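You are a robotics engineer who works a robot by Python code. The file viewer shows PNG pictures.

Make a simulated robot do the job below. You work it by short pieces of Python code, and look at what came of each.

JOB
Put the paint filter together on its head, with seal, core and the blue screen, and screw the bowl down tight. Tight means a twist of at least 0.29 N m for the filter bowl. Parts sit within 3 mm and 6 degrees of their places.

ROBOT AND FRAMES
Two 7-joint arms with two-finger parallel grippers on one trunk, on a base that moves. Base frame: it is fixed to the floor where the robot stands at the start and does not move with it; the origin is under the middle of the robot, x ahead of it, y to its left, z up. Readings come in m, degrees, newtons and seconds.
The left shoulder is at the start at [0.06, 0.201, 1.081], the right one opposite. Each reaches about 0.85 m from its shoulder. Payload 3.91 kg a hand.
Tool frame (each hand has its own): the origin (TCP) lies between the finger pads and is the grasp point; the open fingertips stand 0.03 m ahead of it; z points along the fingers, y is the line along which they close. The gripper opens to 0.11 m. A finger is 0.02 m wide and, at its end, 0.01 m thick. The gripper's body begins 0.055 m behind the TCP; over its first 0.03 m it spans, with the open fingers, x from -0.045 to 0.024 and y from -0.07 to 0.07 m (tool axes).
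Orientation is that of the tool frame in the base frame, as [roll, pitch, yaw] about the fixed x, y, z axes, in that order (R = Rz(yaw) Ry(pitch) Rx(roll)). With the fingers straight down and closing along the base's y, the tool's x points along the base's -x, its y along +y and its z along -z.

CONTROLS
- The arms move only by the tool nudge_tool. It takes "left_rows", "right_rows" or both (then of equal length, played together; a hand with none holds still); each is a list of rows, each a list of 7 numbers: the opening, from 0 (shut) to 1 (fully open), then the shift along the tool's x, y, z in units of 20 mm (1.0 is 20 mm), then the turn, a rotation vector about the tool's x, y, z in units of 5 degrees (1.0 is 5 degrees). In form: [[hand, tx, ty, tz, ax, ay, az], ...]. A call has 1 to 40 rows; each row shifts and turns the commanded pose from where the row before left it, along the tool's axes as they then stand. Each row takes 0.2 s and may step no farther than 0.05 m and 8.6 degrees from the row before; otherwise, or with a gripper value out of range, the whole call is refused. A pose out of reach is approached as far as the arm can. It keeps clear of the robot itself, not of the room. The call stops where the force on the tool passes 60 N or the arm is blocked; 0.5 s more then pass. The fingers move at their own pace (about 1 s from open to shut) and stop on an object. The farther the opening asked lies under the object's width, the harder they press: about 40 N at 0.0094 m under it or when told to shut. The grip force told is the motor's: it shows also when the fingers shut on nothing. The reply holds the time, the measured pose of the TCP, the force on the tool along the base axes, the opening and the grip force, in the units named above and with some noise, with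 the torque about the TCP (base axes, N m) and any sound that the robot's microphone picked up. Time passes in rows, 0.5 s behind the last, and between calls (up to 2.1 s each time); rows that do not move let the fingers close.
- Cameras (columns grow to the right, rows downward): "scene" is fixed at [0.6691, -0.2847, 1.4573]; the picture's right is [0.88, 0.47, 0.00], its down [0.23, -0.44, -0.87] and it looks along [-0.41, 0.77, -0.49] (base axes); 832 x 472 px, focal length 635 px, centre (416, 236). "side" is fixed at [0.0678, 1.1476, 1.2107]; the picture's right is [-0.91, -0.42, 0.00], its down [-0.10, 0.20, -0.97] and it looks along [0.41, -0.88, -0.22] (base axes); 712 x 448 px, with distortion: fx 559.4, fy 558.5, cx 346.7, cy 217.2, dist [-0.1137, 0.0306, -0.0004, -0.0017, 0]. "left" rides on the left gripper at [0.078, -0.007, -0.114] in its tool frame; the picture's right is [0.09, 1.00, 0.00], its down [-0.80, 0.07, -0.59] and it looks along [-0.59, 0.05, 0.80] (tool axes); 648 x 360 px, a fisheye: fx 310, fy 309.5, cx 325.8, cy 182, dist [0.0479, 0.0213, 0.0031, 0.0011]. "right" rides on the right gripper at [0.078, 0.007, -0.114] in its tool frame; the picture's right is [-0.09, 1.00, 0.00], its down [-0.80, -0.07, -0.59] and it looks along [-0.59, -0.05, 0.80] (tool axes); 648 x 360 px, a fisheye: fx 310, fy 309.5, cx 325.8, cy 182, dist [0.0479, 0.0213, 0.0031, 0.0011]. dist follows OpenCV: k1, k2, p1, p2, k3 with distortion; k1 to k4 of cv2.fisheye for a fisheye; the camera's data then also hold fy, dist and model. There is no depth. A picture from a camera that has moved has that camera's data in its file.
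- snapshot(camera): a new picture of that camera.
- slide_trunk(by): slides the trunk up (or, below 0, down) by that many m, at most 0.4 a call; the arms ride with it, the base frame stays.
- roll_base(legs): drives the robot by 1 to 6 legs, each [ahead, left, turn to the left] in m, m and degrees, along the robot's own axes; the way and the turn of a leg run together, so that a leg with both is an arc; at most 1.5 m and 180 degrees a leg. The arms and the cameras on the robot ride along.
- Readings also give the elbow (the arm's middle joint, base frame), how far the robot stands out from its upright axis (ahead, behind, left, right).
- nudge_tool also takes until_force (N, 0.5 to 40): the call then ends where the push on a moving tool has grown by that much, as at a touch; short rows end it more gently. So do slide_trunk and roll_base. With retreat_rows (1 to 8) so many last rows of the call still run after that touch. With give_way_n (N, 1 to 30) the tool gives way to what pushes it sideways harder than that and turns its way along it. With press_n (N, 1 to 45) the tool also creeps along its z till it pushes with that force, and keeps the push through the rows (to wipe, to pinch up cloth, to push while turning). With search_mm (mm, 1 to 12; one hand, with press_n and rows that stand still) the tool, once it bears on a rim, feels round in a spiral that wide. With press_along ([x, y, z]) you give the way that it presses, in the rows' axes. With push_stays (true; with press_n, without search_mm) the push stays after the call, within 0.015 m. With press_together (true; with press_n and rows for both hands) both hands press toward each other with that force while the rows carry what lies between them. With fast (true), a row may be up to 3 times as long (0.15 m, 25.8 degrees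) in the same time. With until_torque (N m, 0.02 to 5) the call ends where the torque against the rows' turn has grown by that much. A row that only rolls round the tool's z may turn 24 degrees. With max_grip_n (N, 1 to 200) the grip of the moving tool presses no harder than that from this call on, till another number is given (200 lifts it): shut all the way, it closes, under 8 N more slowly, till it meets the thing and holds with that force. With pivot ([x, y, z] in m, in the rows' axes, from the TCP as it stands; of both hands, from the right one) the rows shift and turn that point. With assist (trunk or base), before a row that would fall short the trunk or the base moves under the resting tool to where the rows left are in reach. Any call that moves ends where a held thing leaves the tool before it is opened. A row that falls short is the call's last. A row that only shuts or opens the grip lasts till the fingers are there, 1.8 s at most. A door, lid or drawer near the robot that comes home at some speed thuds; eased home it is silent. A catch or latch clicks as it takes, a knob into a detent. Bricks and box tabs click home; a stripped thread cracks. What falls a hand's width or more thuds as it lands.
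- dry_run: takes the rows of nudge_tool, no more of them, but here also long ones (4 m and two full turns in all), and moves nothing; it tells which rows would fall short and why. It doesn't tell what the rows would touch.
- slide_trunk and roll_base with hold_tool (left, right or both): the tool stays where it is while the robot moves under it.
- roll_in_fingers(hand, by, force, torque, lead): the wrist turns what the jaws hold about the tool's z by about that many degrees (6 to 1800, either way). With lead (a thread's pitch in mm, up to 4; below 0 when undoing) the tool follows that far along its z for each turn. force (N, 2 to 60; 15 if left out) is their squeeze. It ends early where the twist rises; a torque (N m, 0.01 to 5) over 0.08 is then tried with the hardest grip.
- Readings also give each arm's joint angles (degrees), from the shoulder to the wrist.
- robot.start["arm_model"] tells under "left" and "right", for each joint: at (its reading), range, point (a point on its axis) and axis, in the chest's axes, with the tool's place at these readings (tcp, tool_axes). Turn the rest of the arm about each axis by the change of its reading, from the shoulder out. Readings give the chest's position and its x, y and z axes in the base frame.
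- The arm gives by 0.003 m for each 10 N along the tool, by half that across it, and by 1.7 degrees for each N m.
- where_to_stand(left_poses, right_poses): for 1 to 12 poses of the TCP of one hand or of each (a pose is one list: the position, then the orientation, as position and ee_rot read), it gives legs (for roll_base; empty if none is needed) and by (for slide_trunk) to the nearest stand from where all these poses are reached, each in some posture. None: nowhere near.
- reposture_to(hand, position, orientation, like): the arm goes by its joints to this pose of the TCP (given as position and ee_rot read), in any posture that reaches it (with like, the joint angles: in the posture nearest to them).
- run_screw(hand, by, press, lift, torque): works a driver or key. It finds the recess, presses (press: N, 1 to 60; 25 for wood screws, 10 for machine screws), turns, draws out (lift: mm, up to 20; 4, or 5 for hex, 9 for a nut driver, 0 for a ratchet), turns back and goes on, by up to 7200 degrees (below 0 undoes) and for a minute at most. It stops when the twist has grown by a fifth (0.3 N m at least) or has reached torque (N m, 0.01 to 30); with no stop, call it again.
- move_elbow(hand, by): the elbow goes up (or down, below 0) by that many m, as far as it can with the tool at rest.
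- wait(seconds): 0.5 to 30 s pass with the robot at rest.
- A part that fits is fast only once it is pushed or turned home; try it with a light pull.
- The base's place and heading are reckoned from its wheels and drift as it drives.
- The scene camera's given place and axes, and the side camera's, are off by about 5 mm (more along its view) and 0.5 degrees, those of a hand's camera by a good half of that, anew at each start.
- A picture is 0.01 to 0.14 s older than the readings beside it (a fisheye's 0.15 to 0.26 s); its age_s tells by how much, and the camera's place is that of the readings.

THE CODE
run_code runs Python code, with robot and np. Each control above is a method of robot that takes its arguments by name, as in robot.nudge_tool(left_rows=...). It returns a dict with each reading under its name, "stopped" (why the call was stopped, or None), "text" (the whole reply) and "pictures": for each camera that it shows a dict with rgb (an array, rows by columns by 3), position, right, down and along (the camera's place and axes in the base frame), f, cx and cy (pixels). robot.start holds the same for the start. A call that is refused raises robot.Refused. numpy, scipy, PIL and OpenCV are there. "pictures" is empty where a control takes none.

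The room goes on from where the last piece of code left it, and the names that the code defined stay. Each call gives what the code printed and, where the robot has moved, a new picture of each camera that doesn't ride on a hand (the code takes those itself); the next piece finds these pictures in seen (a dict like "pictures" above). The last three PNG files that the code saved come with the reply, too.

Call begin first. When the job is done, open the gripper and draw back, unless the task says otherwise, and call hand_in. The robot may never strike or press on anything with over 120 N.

Request:
begin()

```text
The code runs in /workdir/runs/start0.
time_s: 0.0
left_position: [0.2648, 0.3594, 1.1537]
left_ee_rot: [-179.9, 0.0, 179.9]
left_wrist_force: [-0.2, -0.6, -0.2]
left_moment: [-0.01, -0.04, -0.02]
left_opening: 0.1099
left_grasp_force: 0.0
left_joint angles: [9.3, -17.6, -3.4, 108.7, -20.7, 84.7, -11.5]
left_elbow: [-0.0401, 0.2956, 1.3856]
right_position: [0.3047, 0.0474, 1.2167]
right_ee_rot: [-180.0, 0.1, 180.0]
right_wrist_force: [-0.1, 0.7, -0.2]
right_moment: [-0.01, -0.01, 0.01]
right_opening: 0.11
right_grasp_force: 0.1
right_joint angles: [-74.1, 23.2, -26.7, 83.1, -3.1, 91.0, 48.3]
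right_elbow: [0.099, -0.1869, 1.414]
trunk travel left (down, up): [-0.525, 0.065]
robot x, y, heading: [-0.0011, 0.0037, 0.1]
stands out: [0.358, 0.287, 0.429, 0.288]
chest position: [0.0011, 0.0009, 1.0804]
chest axes: [[1.0, 0.0, -0.0007], [0.0, 1.0, -0.0009], [0.0007, 0.0009, 1.0]]
at 0 s; pictures: scene, side
```

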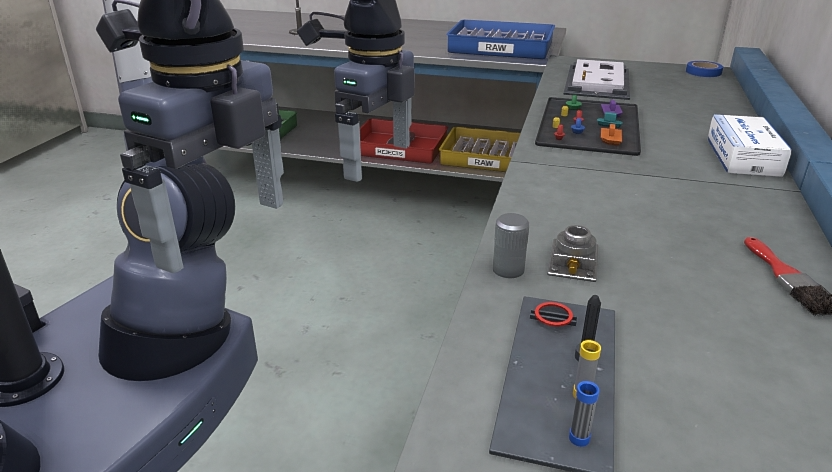

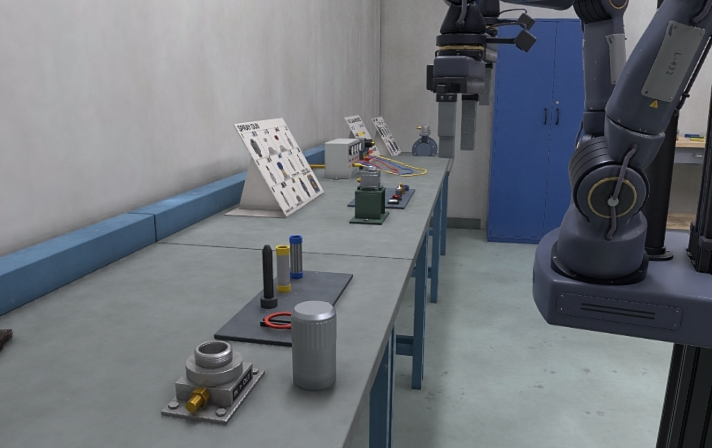

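```python
from PIL import Image
import cv2
print(robot.start.keys())
for k,v in robot.start['pictures'].items():
    print(k,{a:b for a,b in v.items() if a!='rgb'})
print(robot.start['arm_model'])
def crop(p,box,s,name):
    im=Image.fromarray(p['rgb'] if isinstance(p,dict) else p).crop(box)
    im.resize((int(im.width*s),int(im.height*s)),Image.LANCZOS).save(name)
P0=robot.start['pictures']
crop(P0['scene'],(460,190,660,472),4,'a.png')
crop(P0['side'],(140,220,380,440),4,'b.png')
r=robot.snapshot(camera='left'); print(r.keys()); print({a:b for a,b in r['pictures']['left'].items() if a!='rgb'})
Image.fromarray(r['pictures']['left']['rgb']).save('c.png')
```

```text
dict_keys(['stopped', 'text', 'time_s', 'left_position', 'left_ee_rot', 'left_wrist_force', 'left_moment', 'left_opening', 'left_grasp_force', 'left_joint angles', 'left_elbow', 'right_position', 'right_ee_rot', 'right_wrist_force', 'right_moment', 'right_opening', 'right_grasp_force', 'right_joint angles', 'right_elbow', 'trunk travel left (down, up)', 'robot x, y, heading', 'stands out', 'chest position', 'chest axes', 'pictures', 'arm_model'])
scene {'position': array([ 0.6691, -0.2847,  1.4573]), 'right': array([0.8826, 0.47  , 0.    ]), 'down': array([ 0.232 , -0.4356, -0.8698]), 'along': array([-0.4088,  0.7677, -0.4935]), 'f': 635.0, 'cx': 416.0, 'cy': 236.0, 'age_s': 0.118}
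right {'position': array([0.2261, 0.0532, 1.3314]), 'right': array([8.810e-02, 9.962e-01, 2.000e-04]), 'down': array([ 0.8013, -0.071 ,  0.5941]), 'along': array([ 0.5917, -0.0522, -0.8044]), 'f': 310.0, 'cx': 325.8, 'cy': 182.0, 'fy': 309.5, 'dist': array([0.0479, 0.0213, 0.0031, 0.0011]), 'model': 'fisheye', 'age_s': 0.178}
left {'position': array([0.1849, 0.3518, 1.2695]), 'right': array([-0.0879,  0.9961, -0.0011]), 'down': array([0.8019, 0.0714, 0.5932]), 'along': array([ 0.5909,  0.0513, -0.8051]), 'f': 310.0, 'cx': 325.8, 'cy': 182.0, 'fy': 309.5, 'dist': array([0.0479, 0.0213, 0.0031, 0.0011]), 'model': 'fisheye', 'age_s': 0.213}
side {'position': array([0.0678, 1.1476, 1.2107]), 'right': array([-0.9057, -0.4238,  0.    ]), 'down': array([-0.0953,  0.2036, -0.9744]), 'along': array([ 0.413 , -0.8826, -0.2248]), 'f': 559.4, 'cx': 346.7, 'cy': 217.2, 'fy': 558.5, 'dist': array([-0.1137,  0.0306, -0.0004, -0.0017,  0.    ]), 'model': 'radial', 'age_s': 0.113}
{'left': {'at': [9.35, -17.61, -3.41, 108.66, -20.67, 84.7, -11.47], 'range': [[-129.0, 129.0], [-84.0, 118.0], [-147.0, 147.0], [2.0, 152.0], [-164.0, 164.0], [-115.0, 115.0], [-172.0, 172.0]], 'point': [[0.0594, 0.1454, -0.1508], [0.0593, 0.2005, 0.0004], [0.0289, 0.2289, 0.0929], [-0.0418, 0.2951, 0.3088], [0.0556, 0.3149, 0.2996], [0.2627, 0.3569, 0.2802], [0.2627, 0.3569, 0.2102]], 'axis': [[-0.0006, 0.3421, 0.9397], [-0.1622, 0.9272, -0.3377], [0.2991, -0.2799, -0.9123], [-0.2178, 0.9108, -0.3508], [-0.9759, -0.1981, 0.0915], [-0.1989, 0.98, 0.0007], [-0.0008, -0.0008, 1.0]], 'slides': [False, False, False, False, False, False, False], 'tcp': [0.2628, 0.3571, 0.0752], 'tool_axes': [[-1.0, 0.0, -0.0008], [0.0, 1.0, 0.0008], [0.0008, 0.0008, -1.0]]}, 'right': {'at': [-74.08, 23.22, -26.68, 83.1, -3.09, 91.0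, 48.27], 'range': [[-129.0, 129.0], [-84.0, 118.0], [-147.0, 147.0], [2.0, 152.0], [-164.0, 164.0], [-115.0, 115.0], [-172.0, 172.0]], 'point': [[0.0594, -0.147, -0.151], [0.0593, -0.2023, 0.0001], [0.0702, -0.1983, 0.1008], [0.0956, -0.1888, 0.3359], [0.162, -0.1142, 0.3377], [0.3032, 0.0441, 0.3417], [0.3032, 0.0442, 0.2717]], 'axis': [[0.0006, 0.3437, -0.9391], [-0.9617, 0.2576, 0.0936], [0.1075, 0.0402, 0.9934], [-0.7461, 0.6636, 0.0539], [0.6652, 0.7464, 0.0188], [-0.7466, 0.6653, 0.0], [0.0009, 0.001, -1.0]], 'slides': [False, False, False, False, False, False, False], 'tcp': [0.3033, 0.0443, 0.1367], 'tool_axes': [[-1.0, -0.0004, -0.0009], [-0.0004, 1.0, 0.001], [0.0009, 0.001, -1.0]]}}
dict_keys(['stopped', 'text', 'taken', 'pictures'])
{'position': array([0.1849, 0.3518, 1.2695]), 'right': array([-0.0879,  0.9961, -0.0011]), 'down': array([0.8019, 0.0714, 0.5932]), 'along': array([ 0.5909,  0.0513, -0.8051]), 'f': 310.0, 'cx': 325.8, 'cy': 182.0, 'fy': 309.5, 'dist': array([0.0479, 0.0213, 0.0031, 0.0011]), 'model': 'fisheye', 'age_s': 0.213}
at 0 s; pictures: a.png, b.png, c.png
```

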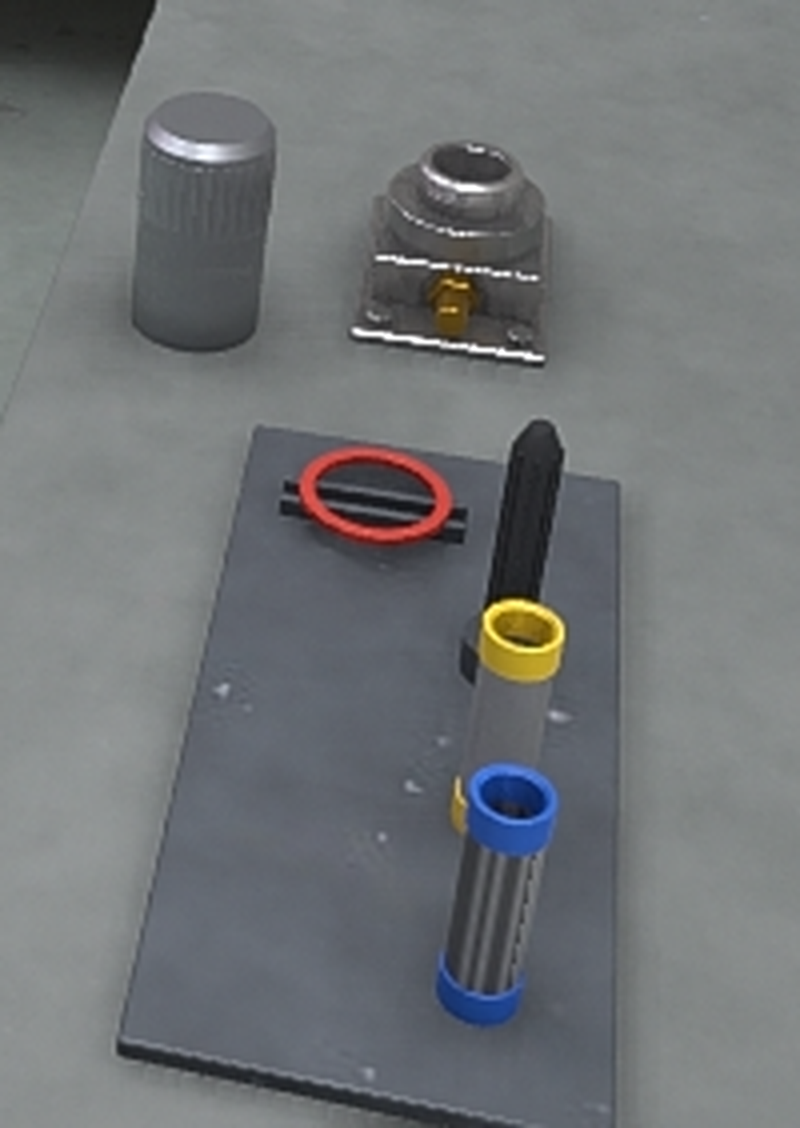

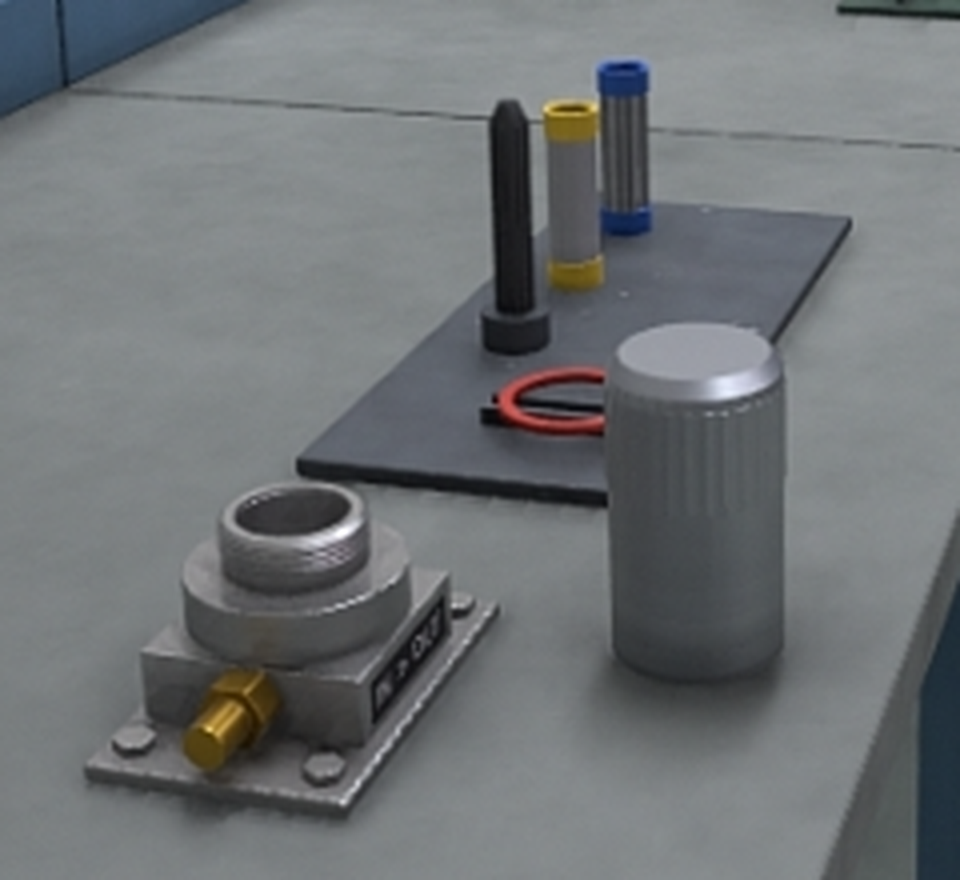

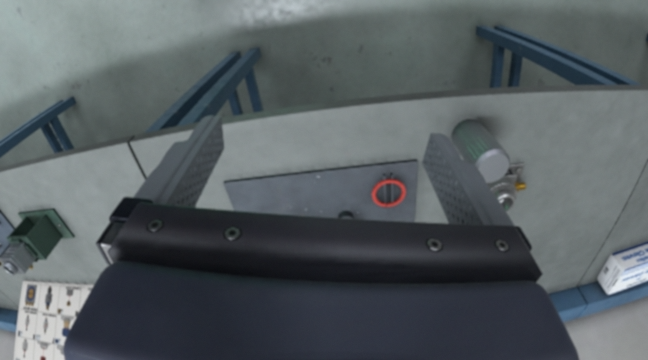

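```python
from scipy.spatial.transform import Rotation as Rot
def ray(p,u,v):
    fx=p['f']; fy=p.get('fy',fx)
    K=np.array([[fx,0,p['cx']],[0,fy,p['cy']],[0,0,1.]])
    pt=np.array([[[u,v]]],float)
    m=p.get('model')
    if m=='fisheye': x,y=cv2.fisheye.undistortPoints(pt,K,np.array(p['dist'],float))[0,0]
    elif m=='radial': x,y=cv2.undistortPoints(pt,K,np.array(p['dist'],float))[0,0]
    else: x,y=(u-p['cx'])/fx,(v-p['cy'])/fy
    d=np.array(p['right'])*x+np.array(p['down'])*y+np.array(p['along'])
    return np.array(p['position']),d/np.linalg.norm(d)
def proj(p,X):
    X=np.atleast_2d(X)-np.array(p['position'])
    c=np.stack([X@p['right'],X@p['down'],X@p['along']],1)
    fx=p['f']; fy=p.get('fy',fx)
    K=np.array([[fx,0,p['cx']],[0,fy,p['cy']],[0,0,1.]])
    m=p.get('model')
    if m=='fisheye': return cv2.fisheye.projectPoints(c[None],np.zeros(3),np.zeros(3),K,np.array(p['dist'],float))[0][0]
    d=np.array(p['dist'],float) if m=='radial' else np.zeros(5)
    return cv2.projectPoints(c,np.zeros(3),np.zeros(3),K,d)[0][:,0]
def tri(*obs):
    A=np.zeros((3,3));b=np.zeros(3);rs=[]
    for p,u,v in obs:
        o,d=ray(p,u,v);M=np.eye(3)-np.outer(d,d);A+=M;b+=M@o;rs.append((o,M))
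    X=np.linalg.solve(A,b)
    return X,[round(float(np.linalg.norm(M@(X-o))),4) for o,M in rs]
def onz(p,u,v,z):
    o,d=ray(p,u,v);return o+d*(z-o[2])/d[2]
np.set_printoptions(precision=4,suppress=True)
S=P0['scene'];D=P0['side']
sa=lambda x,y:(S,460+x/4-.5,190+y/4-.5)
sb=lambda x,y:(D,140+x/4-.5,220+y/4-.5)
for n,a,b in [('bowl top',(209,121),(696,352)),('head top',(471,164),(294,509)),('ring',(376,495),(570,400)),('core tip',(541,424),(508,102)),('yellow',(524,622),(571,108)),('blue',(513,790),(623,67)),('matc1',(620,482),(298,460)),('matc2',(119,1042),(850,219))]:
    print(n,*tri(sa(*a),sb(*b)))
```

```text
bowl top [0.3684 0.6082 0.9602] [0.0046, 0.0046]
head top [0.4606 0.6841 0.9248] [0.0062, 0.0062]
ring [0.4828 0.497  0.8806] [0.0051, 0.0051]
core tip [0.5477 0.4342 0.972 ] [0.0061, 0.0061]
yellow [0.5643 0.3611 0.9483] [0.0061, 0.0061]
blue [0.5807 0.2879 0.9466] [0.0057, 0.0057]
matc1 [0.5596 0.5619 0.8694] [0.0068, 0.0068]
matc2 [0.4932 0.2229 0.8639] [0.0036, 0.0036]
at 0 s; pictures: none, as the robot has not moved
```

```python
for uv in [(520,135),(497,200),(440,355),(398,468)]: print(onz(S,*uv,0.86))
for uv in [(447,170),(416,260),(350,440)]: print(onz(D,*uv,0.86))
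poses=[[0.46,0.684,z,180,0,180+15] for z in (0.92,1.12)]+[[0.58,0.288,z,180,0,195] for z in (0.92,1.08)]+[[0.368,0.608,z,180,0,195] for z in (0.92,1.12)]
print(robot.where_to_stand(left_poses=poses))
r=robot.snapshot(camera='right');Image.fromarray(r['pictures']['right']['rgb']).save('c.png')
```

```text
[0.1626 1.2524 0.86  ]
[0.2531 0.8615 0.86  ]
[0.3671 0.3557 0.86  ]
[0.4121 0.1535 0.86  ]
[ 0.7043 -1.2627  0.86  ]
[0.4108 0.0715 0.86  ]
[0.276  0.6943 0.86  ]
{'stopped': None, 'text': 'legs: [[0.075, 0.15, 0.0]]\nby: 0.0', 'legs': [[0.075, 0.15, 0.0]], 'by': 0.0, 'pictures': {}}
at 0 s; pictures: scene, side, c.png
```

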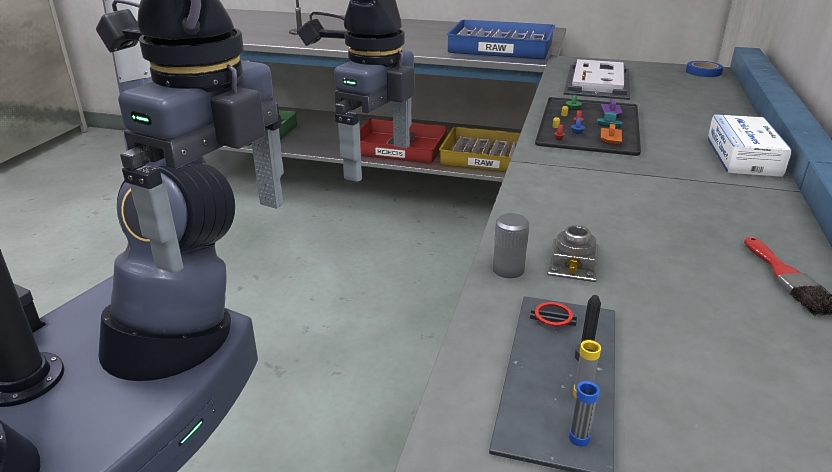

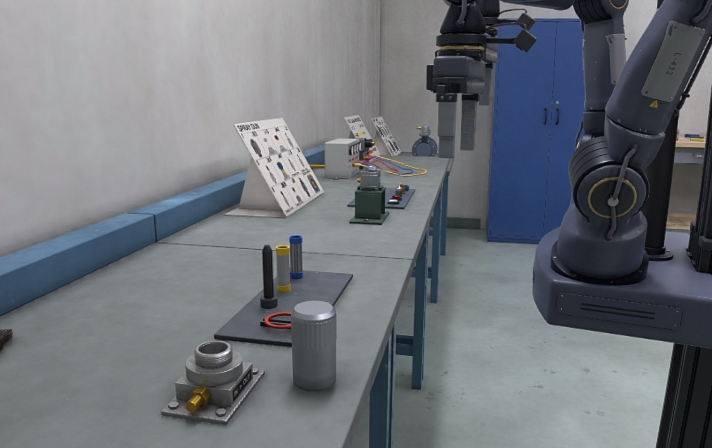

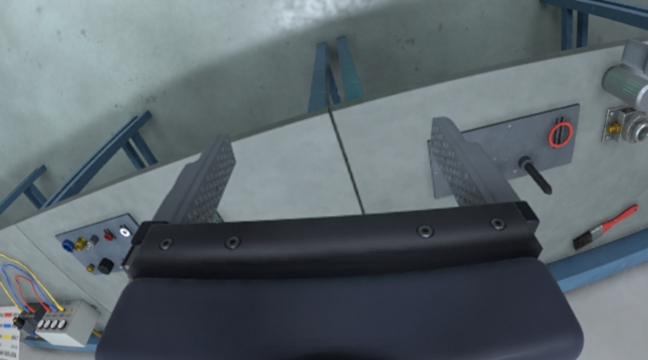

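```python
r=robot.roll_base(legs=[[0,0,12.8],[0.04,0.26,0]])
print(r['text'])
```

```text
time_s: 3.0
left_position: [0.1589, 0.6668, 1.1548]
left_ee_rot: [-179.9, -0.1, -167.2]
left_wrist_force: [0.5, 0.0, 0.8]
left_moment: [-0.02, 0.02, 0.01]
left_opening: 0.1099
left_grasp_force: 0.1
left_joint angles: [9.4, -17.6, -3.5, 108.7, -20.6, 84.7, -11.5]
left_elbow: [-0.1236, 0.5387, 1.3899]
right_position: [0.2672, 0.3714, 1.2169]
right_ee_rot: [-179.9, -0.1, -167.1]
right_wrist_force: [-0.1, -0.1, 0.1]
right_moment: [-0.04, 0.01, -0.03]
right_opening: 0.11
right_grasp_force: 0.1
right_joint angles: [-74.0, 23.3, -26.7, 83.0, -3.1, 91.1, 48.3]
right_elbow: [0.1183, 0.0983, 1.4179]
trunk travel left (down, up): [-0.525, 0.065]
robot x, y, heading: [-0.0231, 0.2568, 13.0]
stands out: [0.358, 0.287, 0.43, 0.288]
chest position: [-0.019, 0.2585, 1.0804]
chest axes: [[0.975, 0.2222, -0.0008], [-0.2222, 0.975, -0.0013], [0.0005, 0.0014, 1.0]]
at 3 s; pictures: scene, side
```

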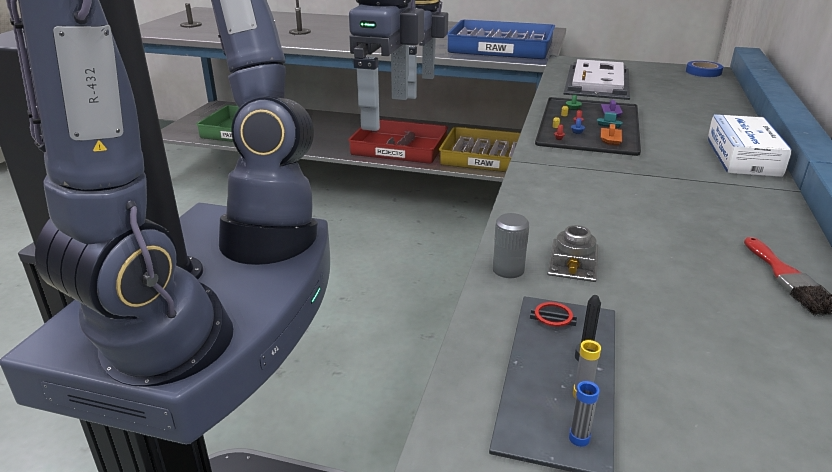

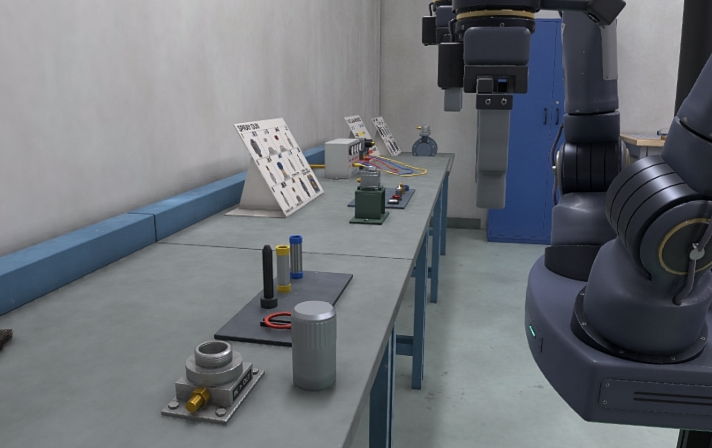

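```python
LAST={'r':r}
def upd(r):
    LAST['r']=r; return r
def pose(h,r=None):
    r=r or LAST['r']
    return np.array(r[h+'_position'],float),Rot.from_euler('xyz',r[h+'_ee_rot'],degrees=True)
def down(yaw): return Rot.from_euler('xyz',[180,0,180+yaw],degrees=True)
OPEN={'left':1.0,'right':1.0}
def mkrows(p0,R0,p1,R1,op,step=0.03,astep=7,nmin=1):
    d=p1-p0; rv=(R0.inv()*R1).as_rotvec()
    n=int(max(nmin,np.ceil(np.linalg.norm(d)/step),np.ceil(np.degrees(np.linalg.norm(rv))/astep)))
    rows=[];R=R0
    for i in range(n):
        t=R.inv().apply(d/n)/0.02
        rows.append([float(op),*map(float,t),*map(float,np.degrees(rv/n)/5)])
        R=R*Rot.from_rotvec(rv/n)
    return rows
def brief(r,h='left'):
    print('t',r['time_s'],'pos',r[h+'_position'],'rot',r[h+'_ee_rot'],'F',r[h+'_wrist_force'],'M',r[h+'_moment'],'open',r[h+'_opening'],'grip',r[h+'_grasp_force'],'stopped',r['stopped'])
    std=('time_s','left_','right_','trunk travel','robot x','stands out','chest ')
    for l in r['text'].split('\n'):
        if not l.startswith(std): print('   >>',l)
def goto(h,p1=None,R1=None,op=None,step=0.03,astep=7,quiet=False,extra=0,**kw):
    p0,R0=pose(h)
    p1=p0 if p1 is None else np.array(p1,float); R1=R0 if R1 is None else R1
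    if op is not None: OPEN[h]=op
    rows=mkrows(p0,R0,p1,R1,OPEN[h],step,astep)+[[OPEN[h],0,0,0,0,0,0]]*extra
    for i in range(0,len(rows),40):
        r=upd(robot.nudge_tool(**{h+'_rows':rows[i:i+40]},**kw))
        if r['stopped']: break
    if not quiet: brief(r,h)
    return r
def snap(c,name=None,s=2,box=None):
    p=robot.snapshot(camera=c)['pictures'][c]
    if name: crop(p,box or (0,0,p['rgb'].shape[1],p['rgb'].shape[0]),s,name)
    return p
YAW=12.8
nn=np.array([np.cos(np.radians(YAW)),np.sin(np.radians(YAW)),0]);tt=np.array([-nn[1],nn[0],0]);zz=np.array([0,0,1.])
W=lambda n,t,z: n*nn+t*tt+z*zz
goto('right',W(0.36,-0.02,1.2),down(YAW))
goto('left',W(0.58,0.565,1.09),down(YAW))
L1=snap('left','a.png')
print(LAST['r']['left_joint angles'])
```

```text
t 6.0 pos [0.3552, 0.0571, 1.2012] rot [180.0, -0.1, -167.1] F [-0.2, 0.0, -0.1] M [0.0, -0.02, -0.03] open 0.11 grip 0.0 stopped None
   >> right joints allow a turn about the tool's z of: [160.0, -210.0]
t 9.2 pos [0.4386, 0.6808, 1.0895] rot [-180.0, -0.1, -167.2] F [0.1, 0.5, 0.5] M [0.01, 0.01, 0.01] open 0.1099 grip 0.0 stopped None
   >> left joints allow a turn about the tool's z of: [180.0, -220.0]
[4.0, 30.5, 0.8, 68.9, -20.7, 80.0, 0.3]
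at 9 s; pictures: scene, side, a.png
```

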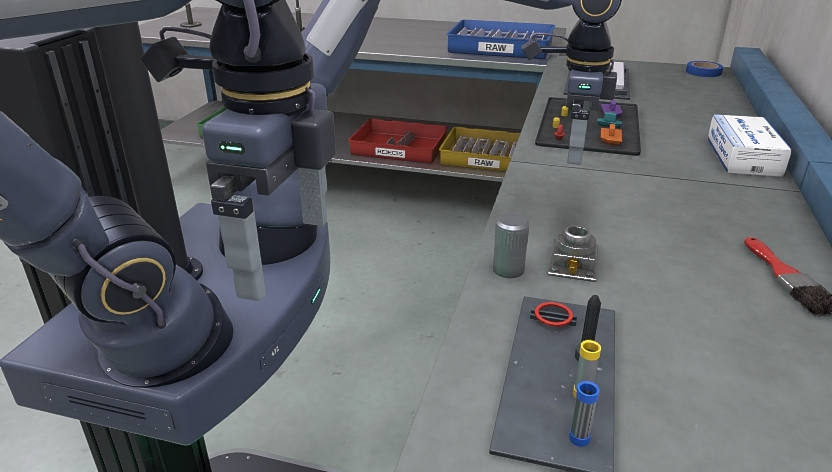

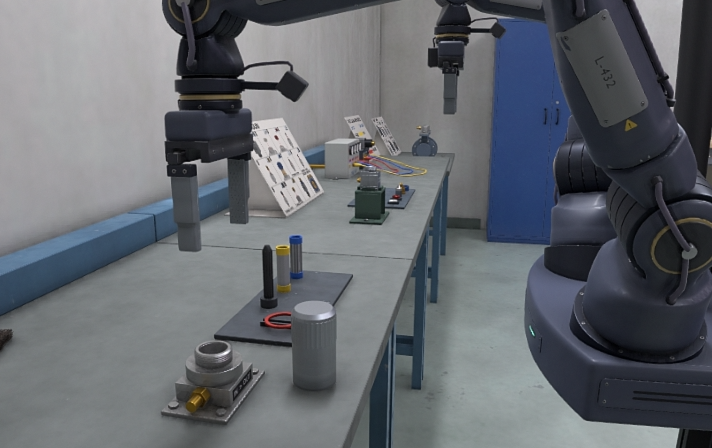

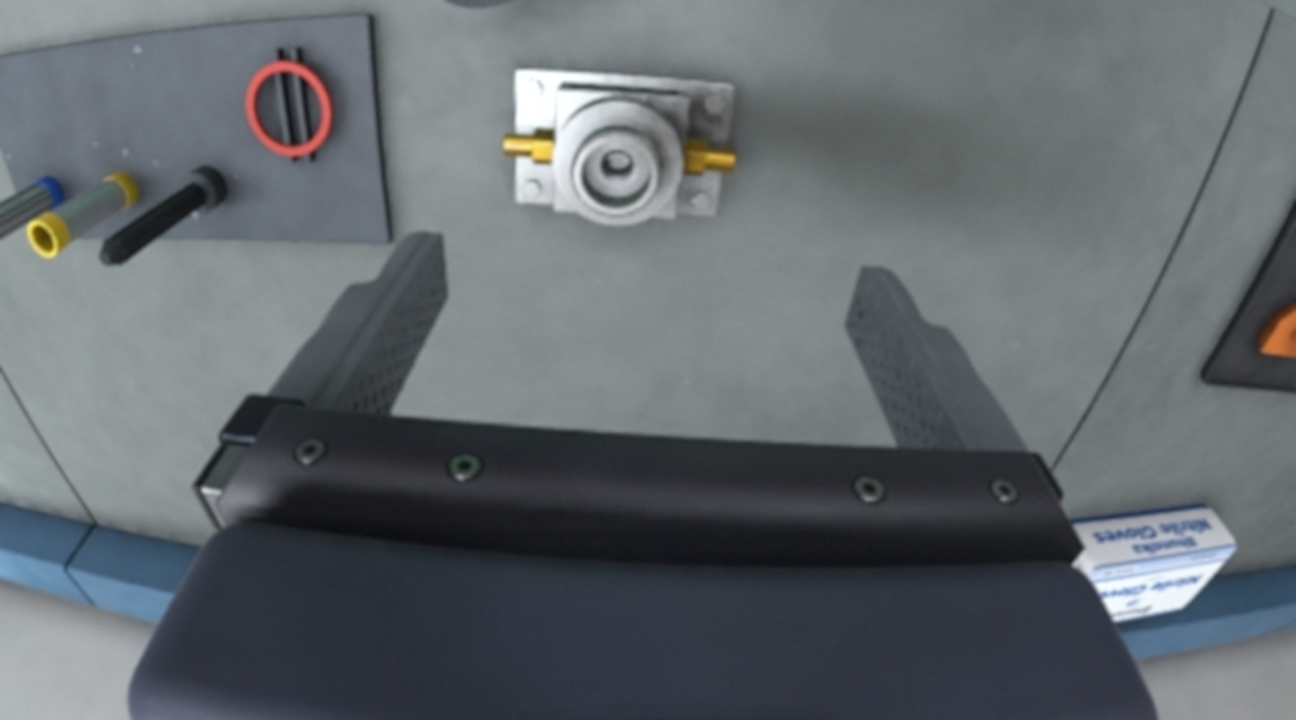

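```python
VIEWS=[]
def look(h='left'):
    r=upd(robot.wait(seconds=0.5))
    p=snap(h); p=dict(p); p['tcp']=pose(h); VIEWS.append(p); return p
H0=np.array([0.46,0.684,0])
for yw,z in [(0,1.02),(80,1.02),(160,1.02),(-80,1.02)]:
    if yw==-80: goto('left',H0+z*zz,down(YAW+40),quiet=True)
    goto('left',H0+z*zz,down(YAW+yw))
    look()
def sheet(ps,name,cols=2,s=1.0,box=None):
    ims=[Image.fromarray(p['rgb'] if isinstance(p,dict) else p) for p in ps]
    if box: ims=[i.crop(box) for i in ims]
    ims=[i.resize((int(i.width*s),int(i.height*s)),Image.LANCZOS) for i in ims]
    w,h=ims[0].size; rows=(len(ims)+cols-1)//cols
    o=Image.new('RGB',(w*cols,h*rows))
    for k,i in enumerate(ims): o.paste(i,((k%cols)*w,(k//cols)*h))
    o.save(name)
sheet(VIEWS,'a.png')
sheet(VIEWS,'b.png',s=4,box=(240,20,400,180))
```

```text
t 10.3 pos [0.46, 0.6831, 1.0211] rot [-180.0, -0.2, -167.1] F [0.2, 0.6, 0.0] M [0.02, -0.02, 0.0] open 0.1099 grip 0.0 stopped None
   >> left joints allow a turn about the tool's z of: [190.0, -210.0]
t 13.6 pos [0.4612, 0.6826, 1.0197] rot [-179.9, 0.1, -87.0] F [-0.4, 0.2, -0.6] M [-0.04, -0.01, 0.0] open 0.1099 grip 0.1 stopped None
   >> left joints allow a turn about the tool's z of: [270.0, -130.0]
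t 16.9 pos [0.4588, 0.6858, 1.0201] rot [179.9, -0.1, -6.7] F [-0.7, 0.1, -0.4] M [0.0, 0.01, 0.05] open 0.1099 grip 0.1 stopped None
   >> left joints allow a turn about the tool's z of: [350.0, -50.0]
t 25.4 pos [0.4599, 0.6858, 1.0187] rot [-179.5, 0.2, 112.6] F [-0.1, -0.4, 0.1] M [0.03, 0.04, -0.01] open 0.1099 grip 0.0 stopped None
   >> left joints allow a turn about the tool's z of: [110.0, -290.0]
at 26 s; pictures: scene, side, a.png, b.png
```

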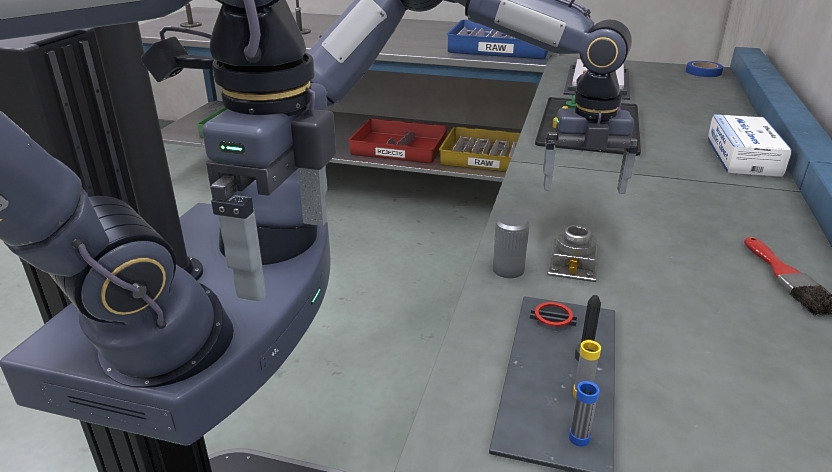

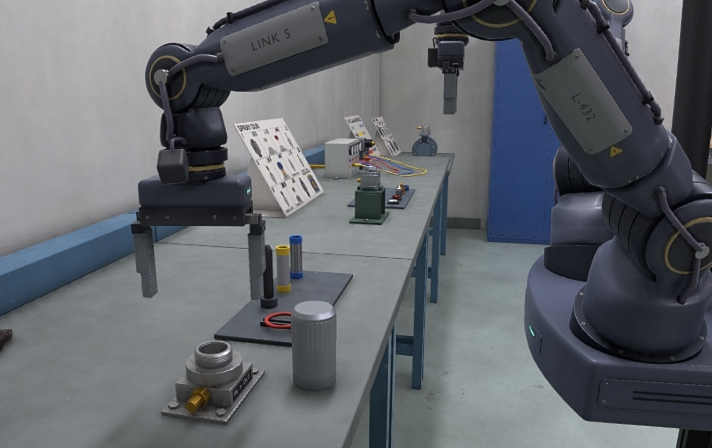

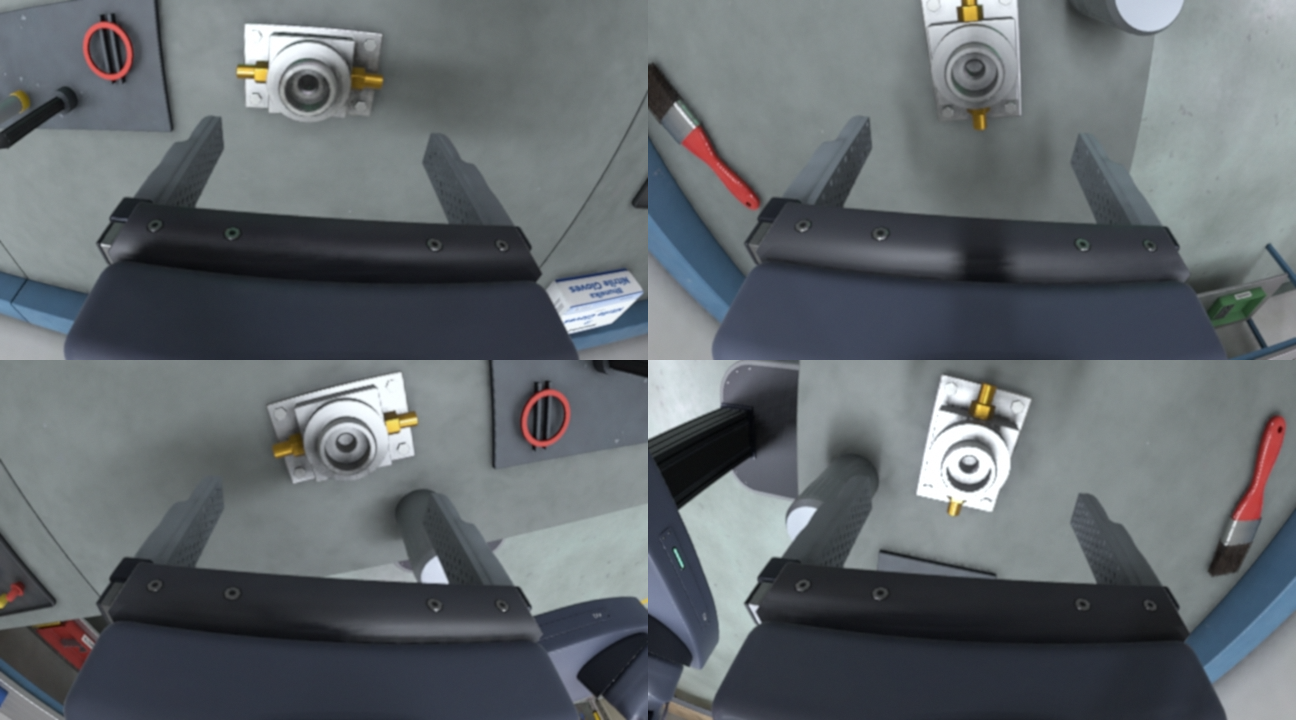

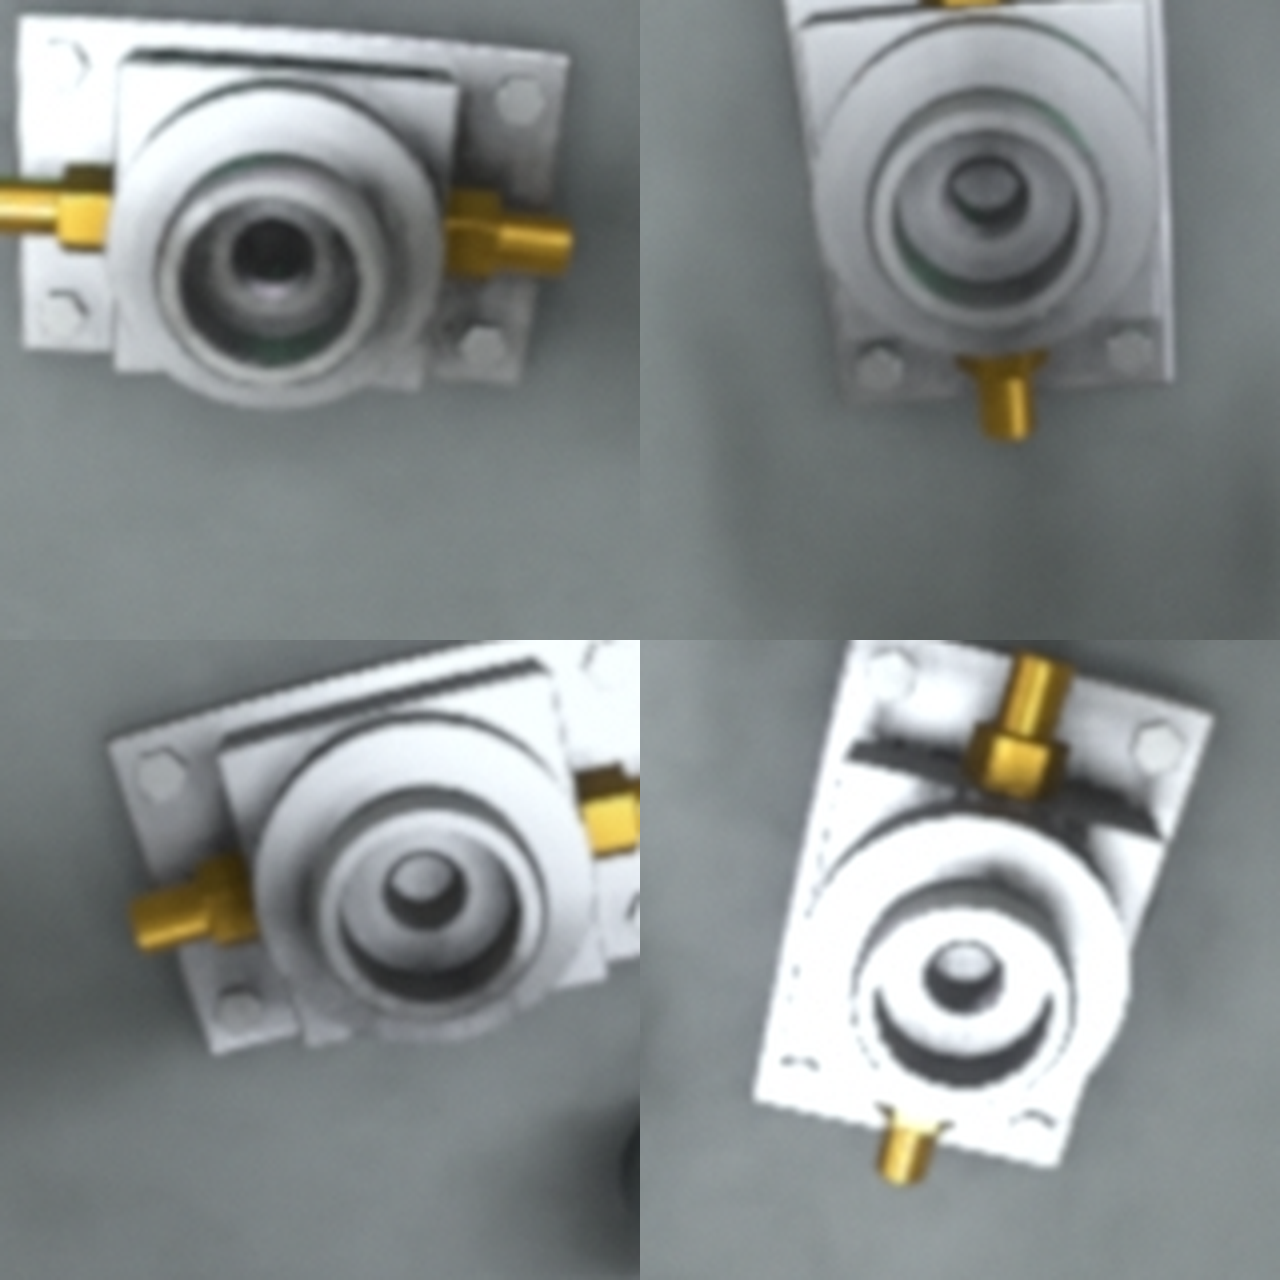

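```python
goto('left',H0+1.06*zz,down(YAW),quiet=True)
k0=len(VIEWS)
for xy,yw,z in [((0.483,0.497),0,1.03),((0.548,0.434),0,1.04),((0.581,0.288),0,1.03),((0.53,0.33),70,1.04),((0.5,0.47),80,1.04),((0.46,0.5),0,1.04)]:
    goto('left',[*xy,z],down(YAW+yw))
    look()
sheet(VIEWS[k0:],'a.png')
```

```text
t 30.6 pos [0.4837, 0.4972, 1.0303] rot [-179.8, 0.1, -167.3] F [0.2, 0.5, -0.7] M [0.01, 0.04, 0.0] open 0.1099 grip 0.1 stopped None
   >> left joints allow a turn about the tool's z of: [210.0, -200.0]
t 32.4 pos [0.5471, 0.4337, 1.0399] rot [179.9, -0.1, -167.1] F [0.5, -0.3, 0.3] M [-0.01, 0.01, 0.03] open 0.1099 grip 0.1 stopped None
   >> left joints allow a turn about the tool's z of: [210.0, -160.0]
t 34.4 pos [0.5821, 0.2884, 1.0306] rot [179.9, -0.1, -167.0] F [0.4, 0.6, 0.6] M [-0.01, 0.02, 0.03] open 0.1099 grip 0.0 stopped None
   >> left joints allow a turn about the tool's z of: [210.0, -140.0]
t 37.4 pos [0.5298, 0.3308, 1.04] rot [179.9, -0.3, -97.0] F [1.5, -0.3, 0.2] M [0.0, -0.03, 0.01] open 0.1099 grip 0.0 stopped None
   >> left joints allow a turn about the tool's z of: [290.0, -80.0]
t 39.3 pos [0.4991, 0.47, 1.0418] rot [180.0, 0.4, -87.2] F [0.2, 0.4, 0.0] M [0.02, -0.02, 0.0] open 0.1099 grip 0.0 stopped None
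   >> left joints allow a turn about the tool's z of: [300.0, -110.0]
t 42.6 pos [0.4605, 0.4991, 1.038] rot [-179.7, 0.1, -167.2] F [-0.1, -0.1, -0.5] M [0.02, 0.01, -0.04] open 0.1099 grip 0.1 stopped None
   >> left joints allow a turn about the tool's z of: [220.0, -200.0]
at 43 s; pictures: scene, side, a.png
```

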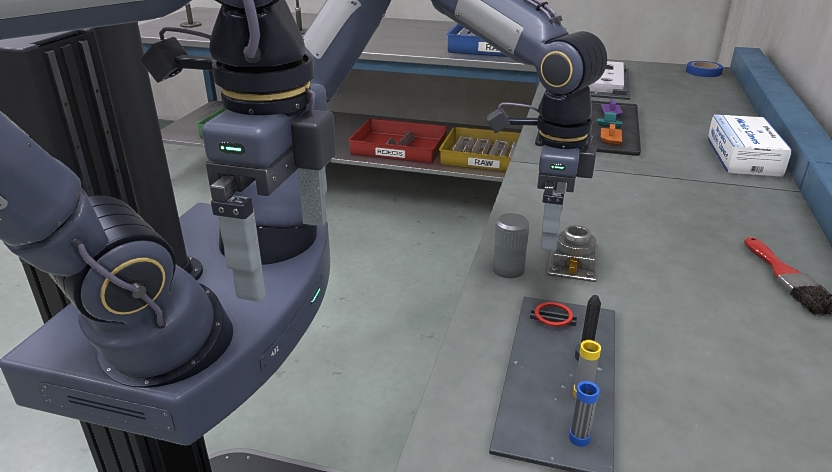

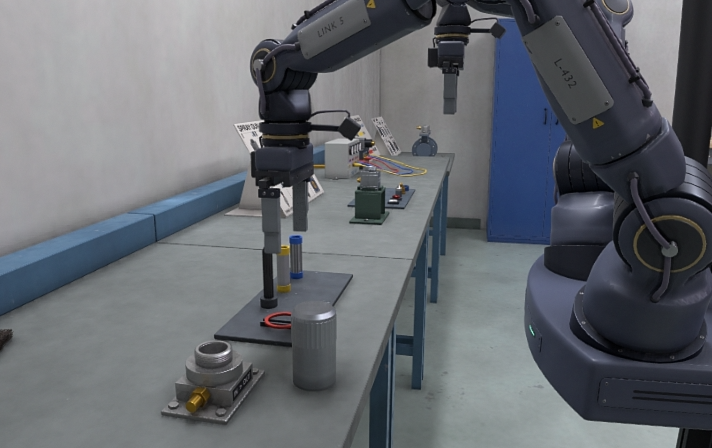

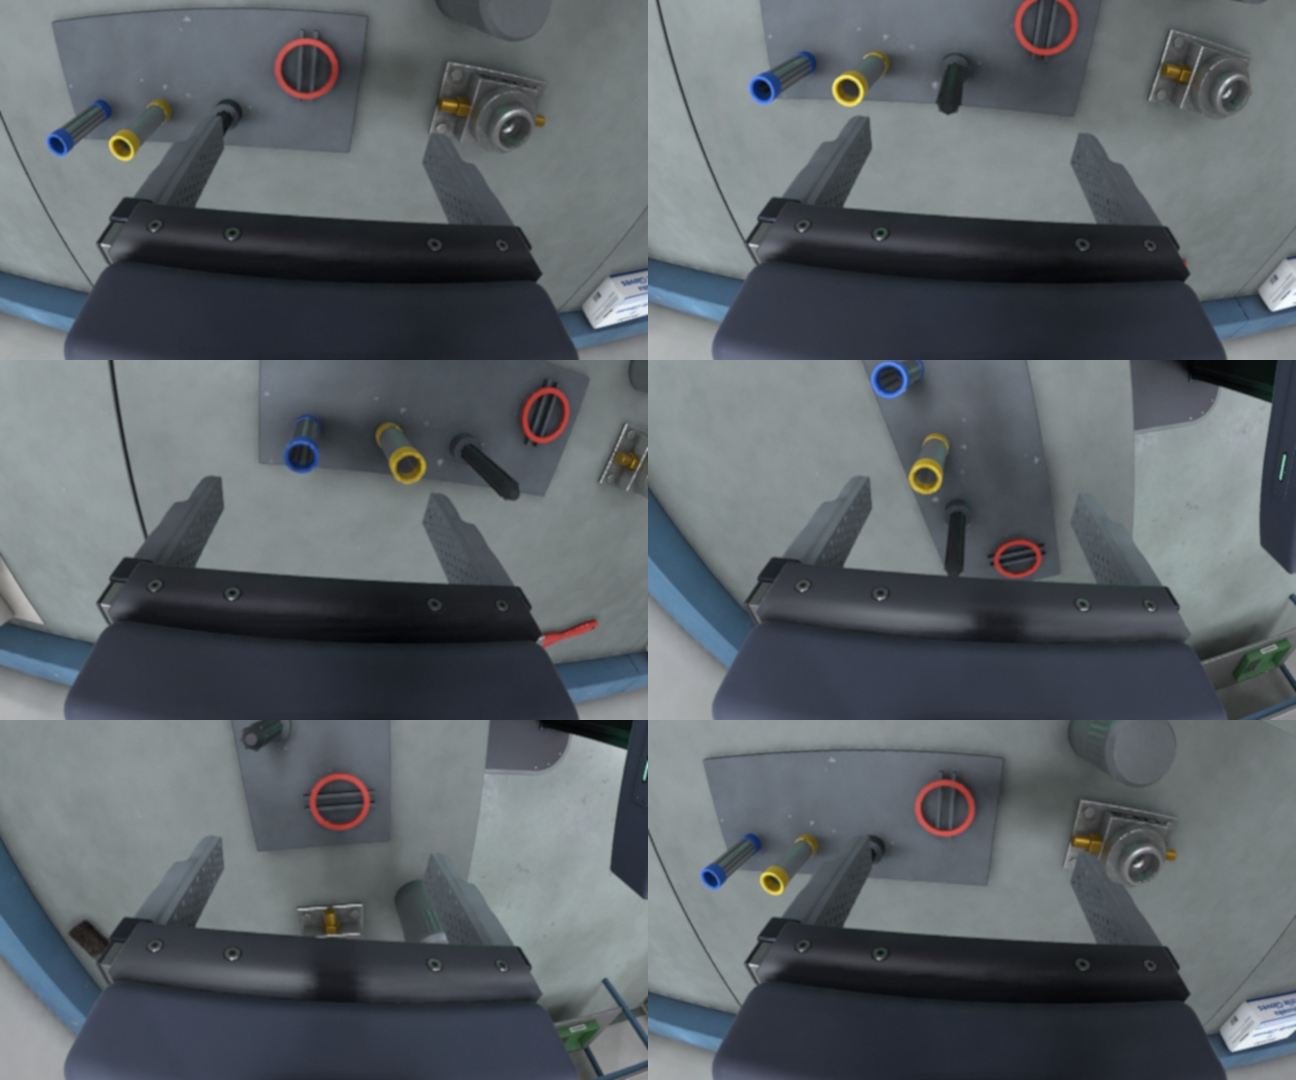

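```python
from scipy.optimize import least_squares
from scipy import ndimage as ndi
def rays(p,uv):
    uv=np.asarray(uv,float).reshape(-1,1,2)
    fx=p['f']; fy=p.get('fy',fx)
    K=np.array([[fx,0,p['cx']],[0,fy,p['cy']],[0,0,1.]]); m=p.get('model')
    if m=='fisheye': xy=cv2.fisheye.undistortPoints(uv,K,np.array(p['dist'],float))[:,0]
    elif m=='radial': xy=cv2.undistortPoints(uv,K,np.array(p['dist'],float))[:,0]
    else: xy=(uv[:,0]-[p['cx'],p['cy']])/[fx,fy]
    d=xy[:,:1]*p['right']+xy[:,1:]*p['down']+p['along']
    return d/np.linalg.norm(d,axis=1,keepdims=True)
def corr(p,c):
    q=dict(p); M=np.stack([p['right'],p['down'],p['along']],1)
    q['position']=p['position']+M@c[:3]
    M2=M@Rot.from_rotvec(c[3:6]).as_matrix()
    q['right'],q['down'],q['along']=M2.T
    return q
from skimage import measure
```

```text
Traceback (most recent call last):
  File "code8", line 19, in <module>
    from skimage import measure
ModuleNotFoundError: No module named 'skimage'
at 43 s; pictures: none, as the robot has not moved
```

```python
def cz(p,X,half=50,s=6):
    u,v=proj(p,X)[0]; u=int(round(u));v=int(round(v))
    im=Image.fromarray(p['rgb']).crop((u-half,v-half,u+half,v+half)).resize((2*half*s,)*2,Image.BICUBIC)
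    return np.array(im),(u-half,v-half)
for k,p in enumerate(VIEWS): print(k,p['position'],p['tcp'][0],p['tcp'][1].as_euler('xyz',degrees=True), p['tcp'][1].inv().apply(p['position']-p['tcp'][0]))
o=[cz(VIEWS[k],[0.548,0.434,0.92],45,7)[0] for k in (5,6,7)]+[cz(VIEWS[8],[0.548,0.434,0.92],45,7)[0]]
o=[np.clip(255*(x/255.)**0.6,0,255).astype(np.uint8) for x in o]
sheet(o,'a.png')
```

```text
0 [0.3855 0.6588 1.1367] [0.4599 0.6829 1.0216] [-180.    -0.1 -167.2] [ 0.0781 -0.007  -0.115 ]
1 [0.4703 0.6064 1.1346] [0.4612 0.6827 1.0197] [-179.9    0.1  -87.2] [ 0.0765 -0.0056 -0.115 ]
2 [0.5375 0.6847 1.1344] [0.4589 0.6856 1.02  ] [179.9   0.   -7. ] [ 0.0781 -0.0085 -0.1144]
3 [0.4224 0.7553 1.1342] [0.4599 0.686  1.0185] [-179.7    0.   112.8] [ 0.0784 -0.0083 -0.1157]
4 [0.4074 0.4747 1.1465] [0.4837 0.4974 1.0303] [-179.7    0.1 -167.4] [ 0.0792 -0.0061 -0.1163]
5 [0.4728 0.4096 1.1541] [0.547  0.4336 1.0402] [ 180.    -0.1 -167.1] [ 0.0779 -0.0068 -0.1138]
6 [0.5068 0.2649 1.1449] [0.5826 0.2889 1.0302] [ 179.9   -0.1 -167.1] [ 0.0794 -0.0063 -0.1146]
7 [0.5271 0.2533 1.1533] [0.5298 0.3306 1.04  ] [179.9  -0.2 -97.1] [ 0.0774 -0.0067 -0.113 ]
8 [0.5093 0.3912 1.1545] [0.499  0.4697 1.042 ] [180.    0.3 -87.3] [ 0.0783 -0.0066 -0.1129]
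9 [0.3855 0.4763 1.1522] [0.4605 0.4995 1.038 ] [ 180.     0.1 -166.9] [ 0.0781 -0.0056 -0.1143]
at 43 s; pictures: a.png
```

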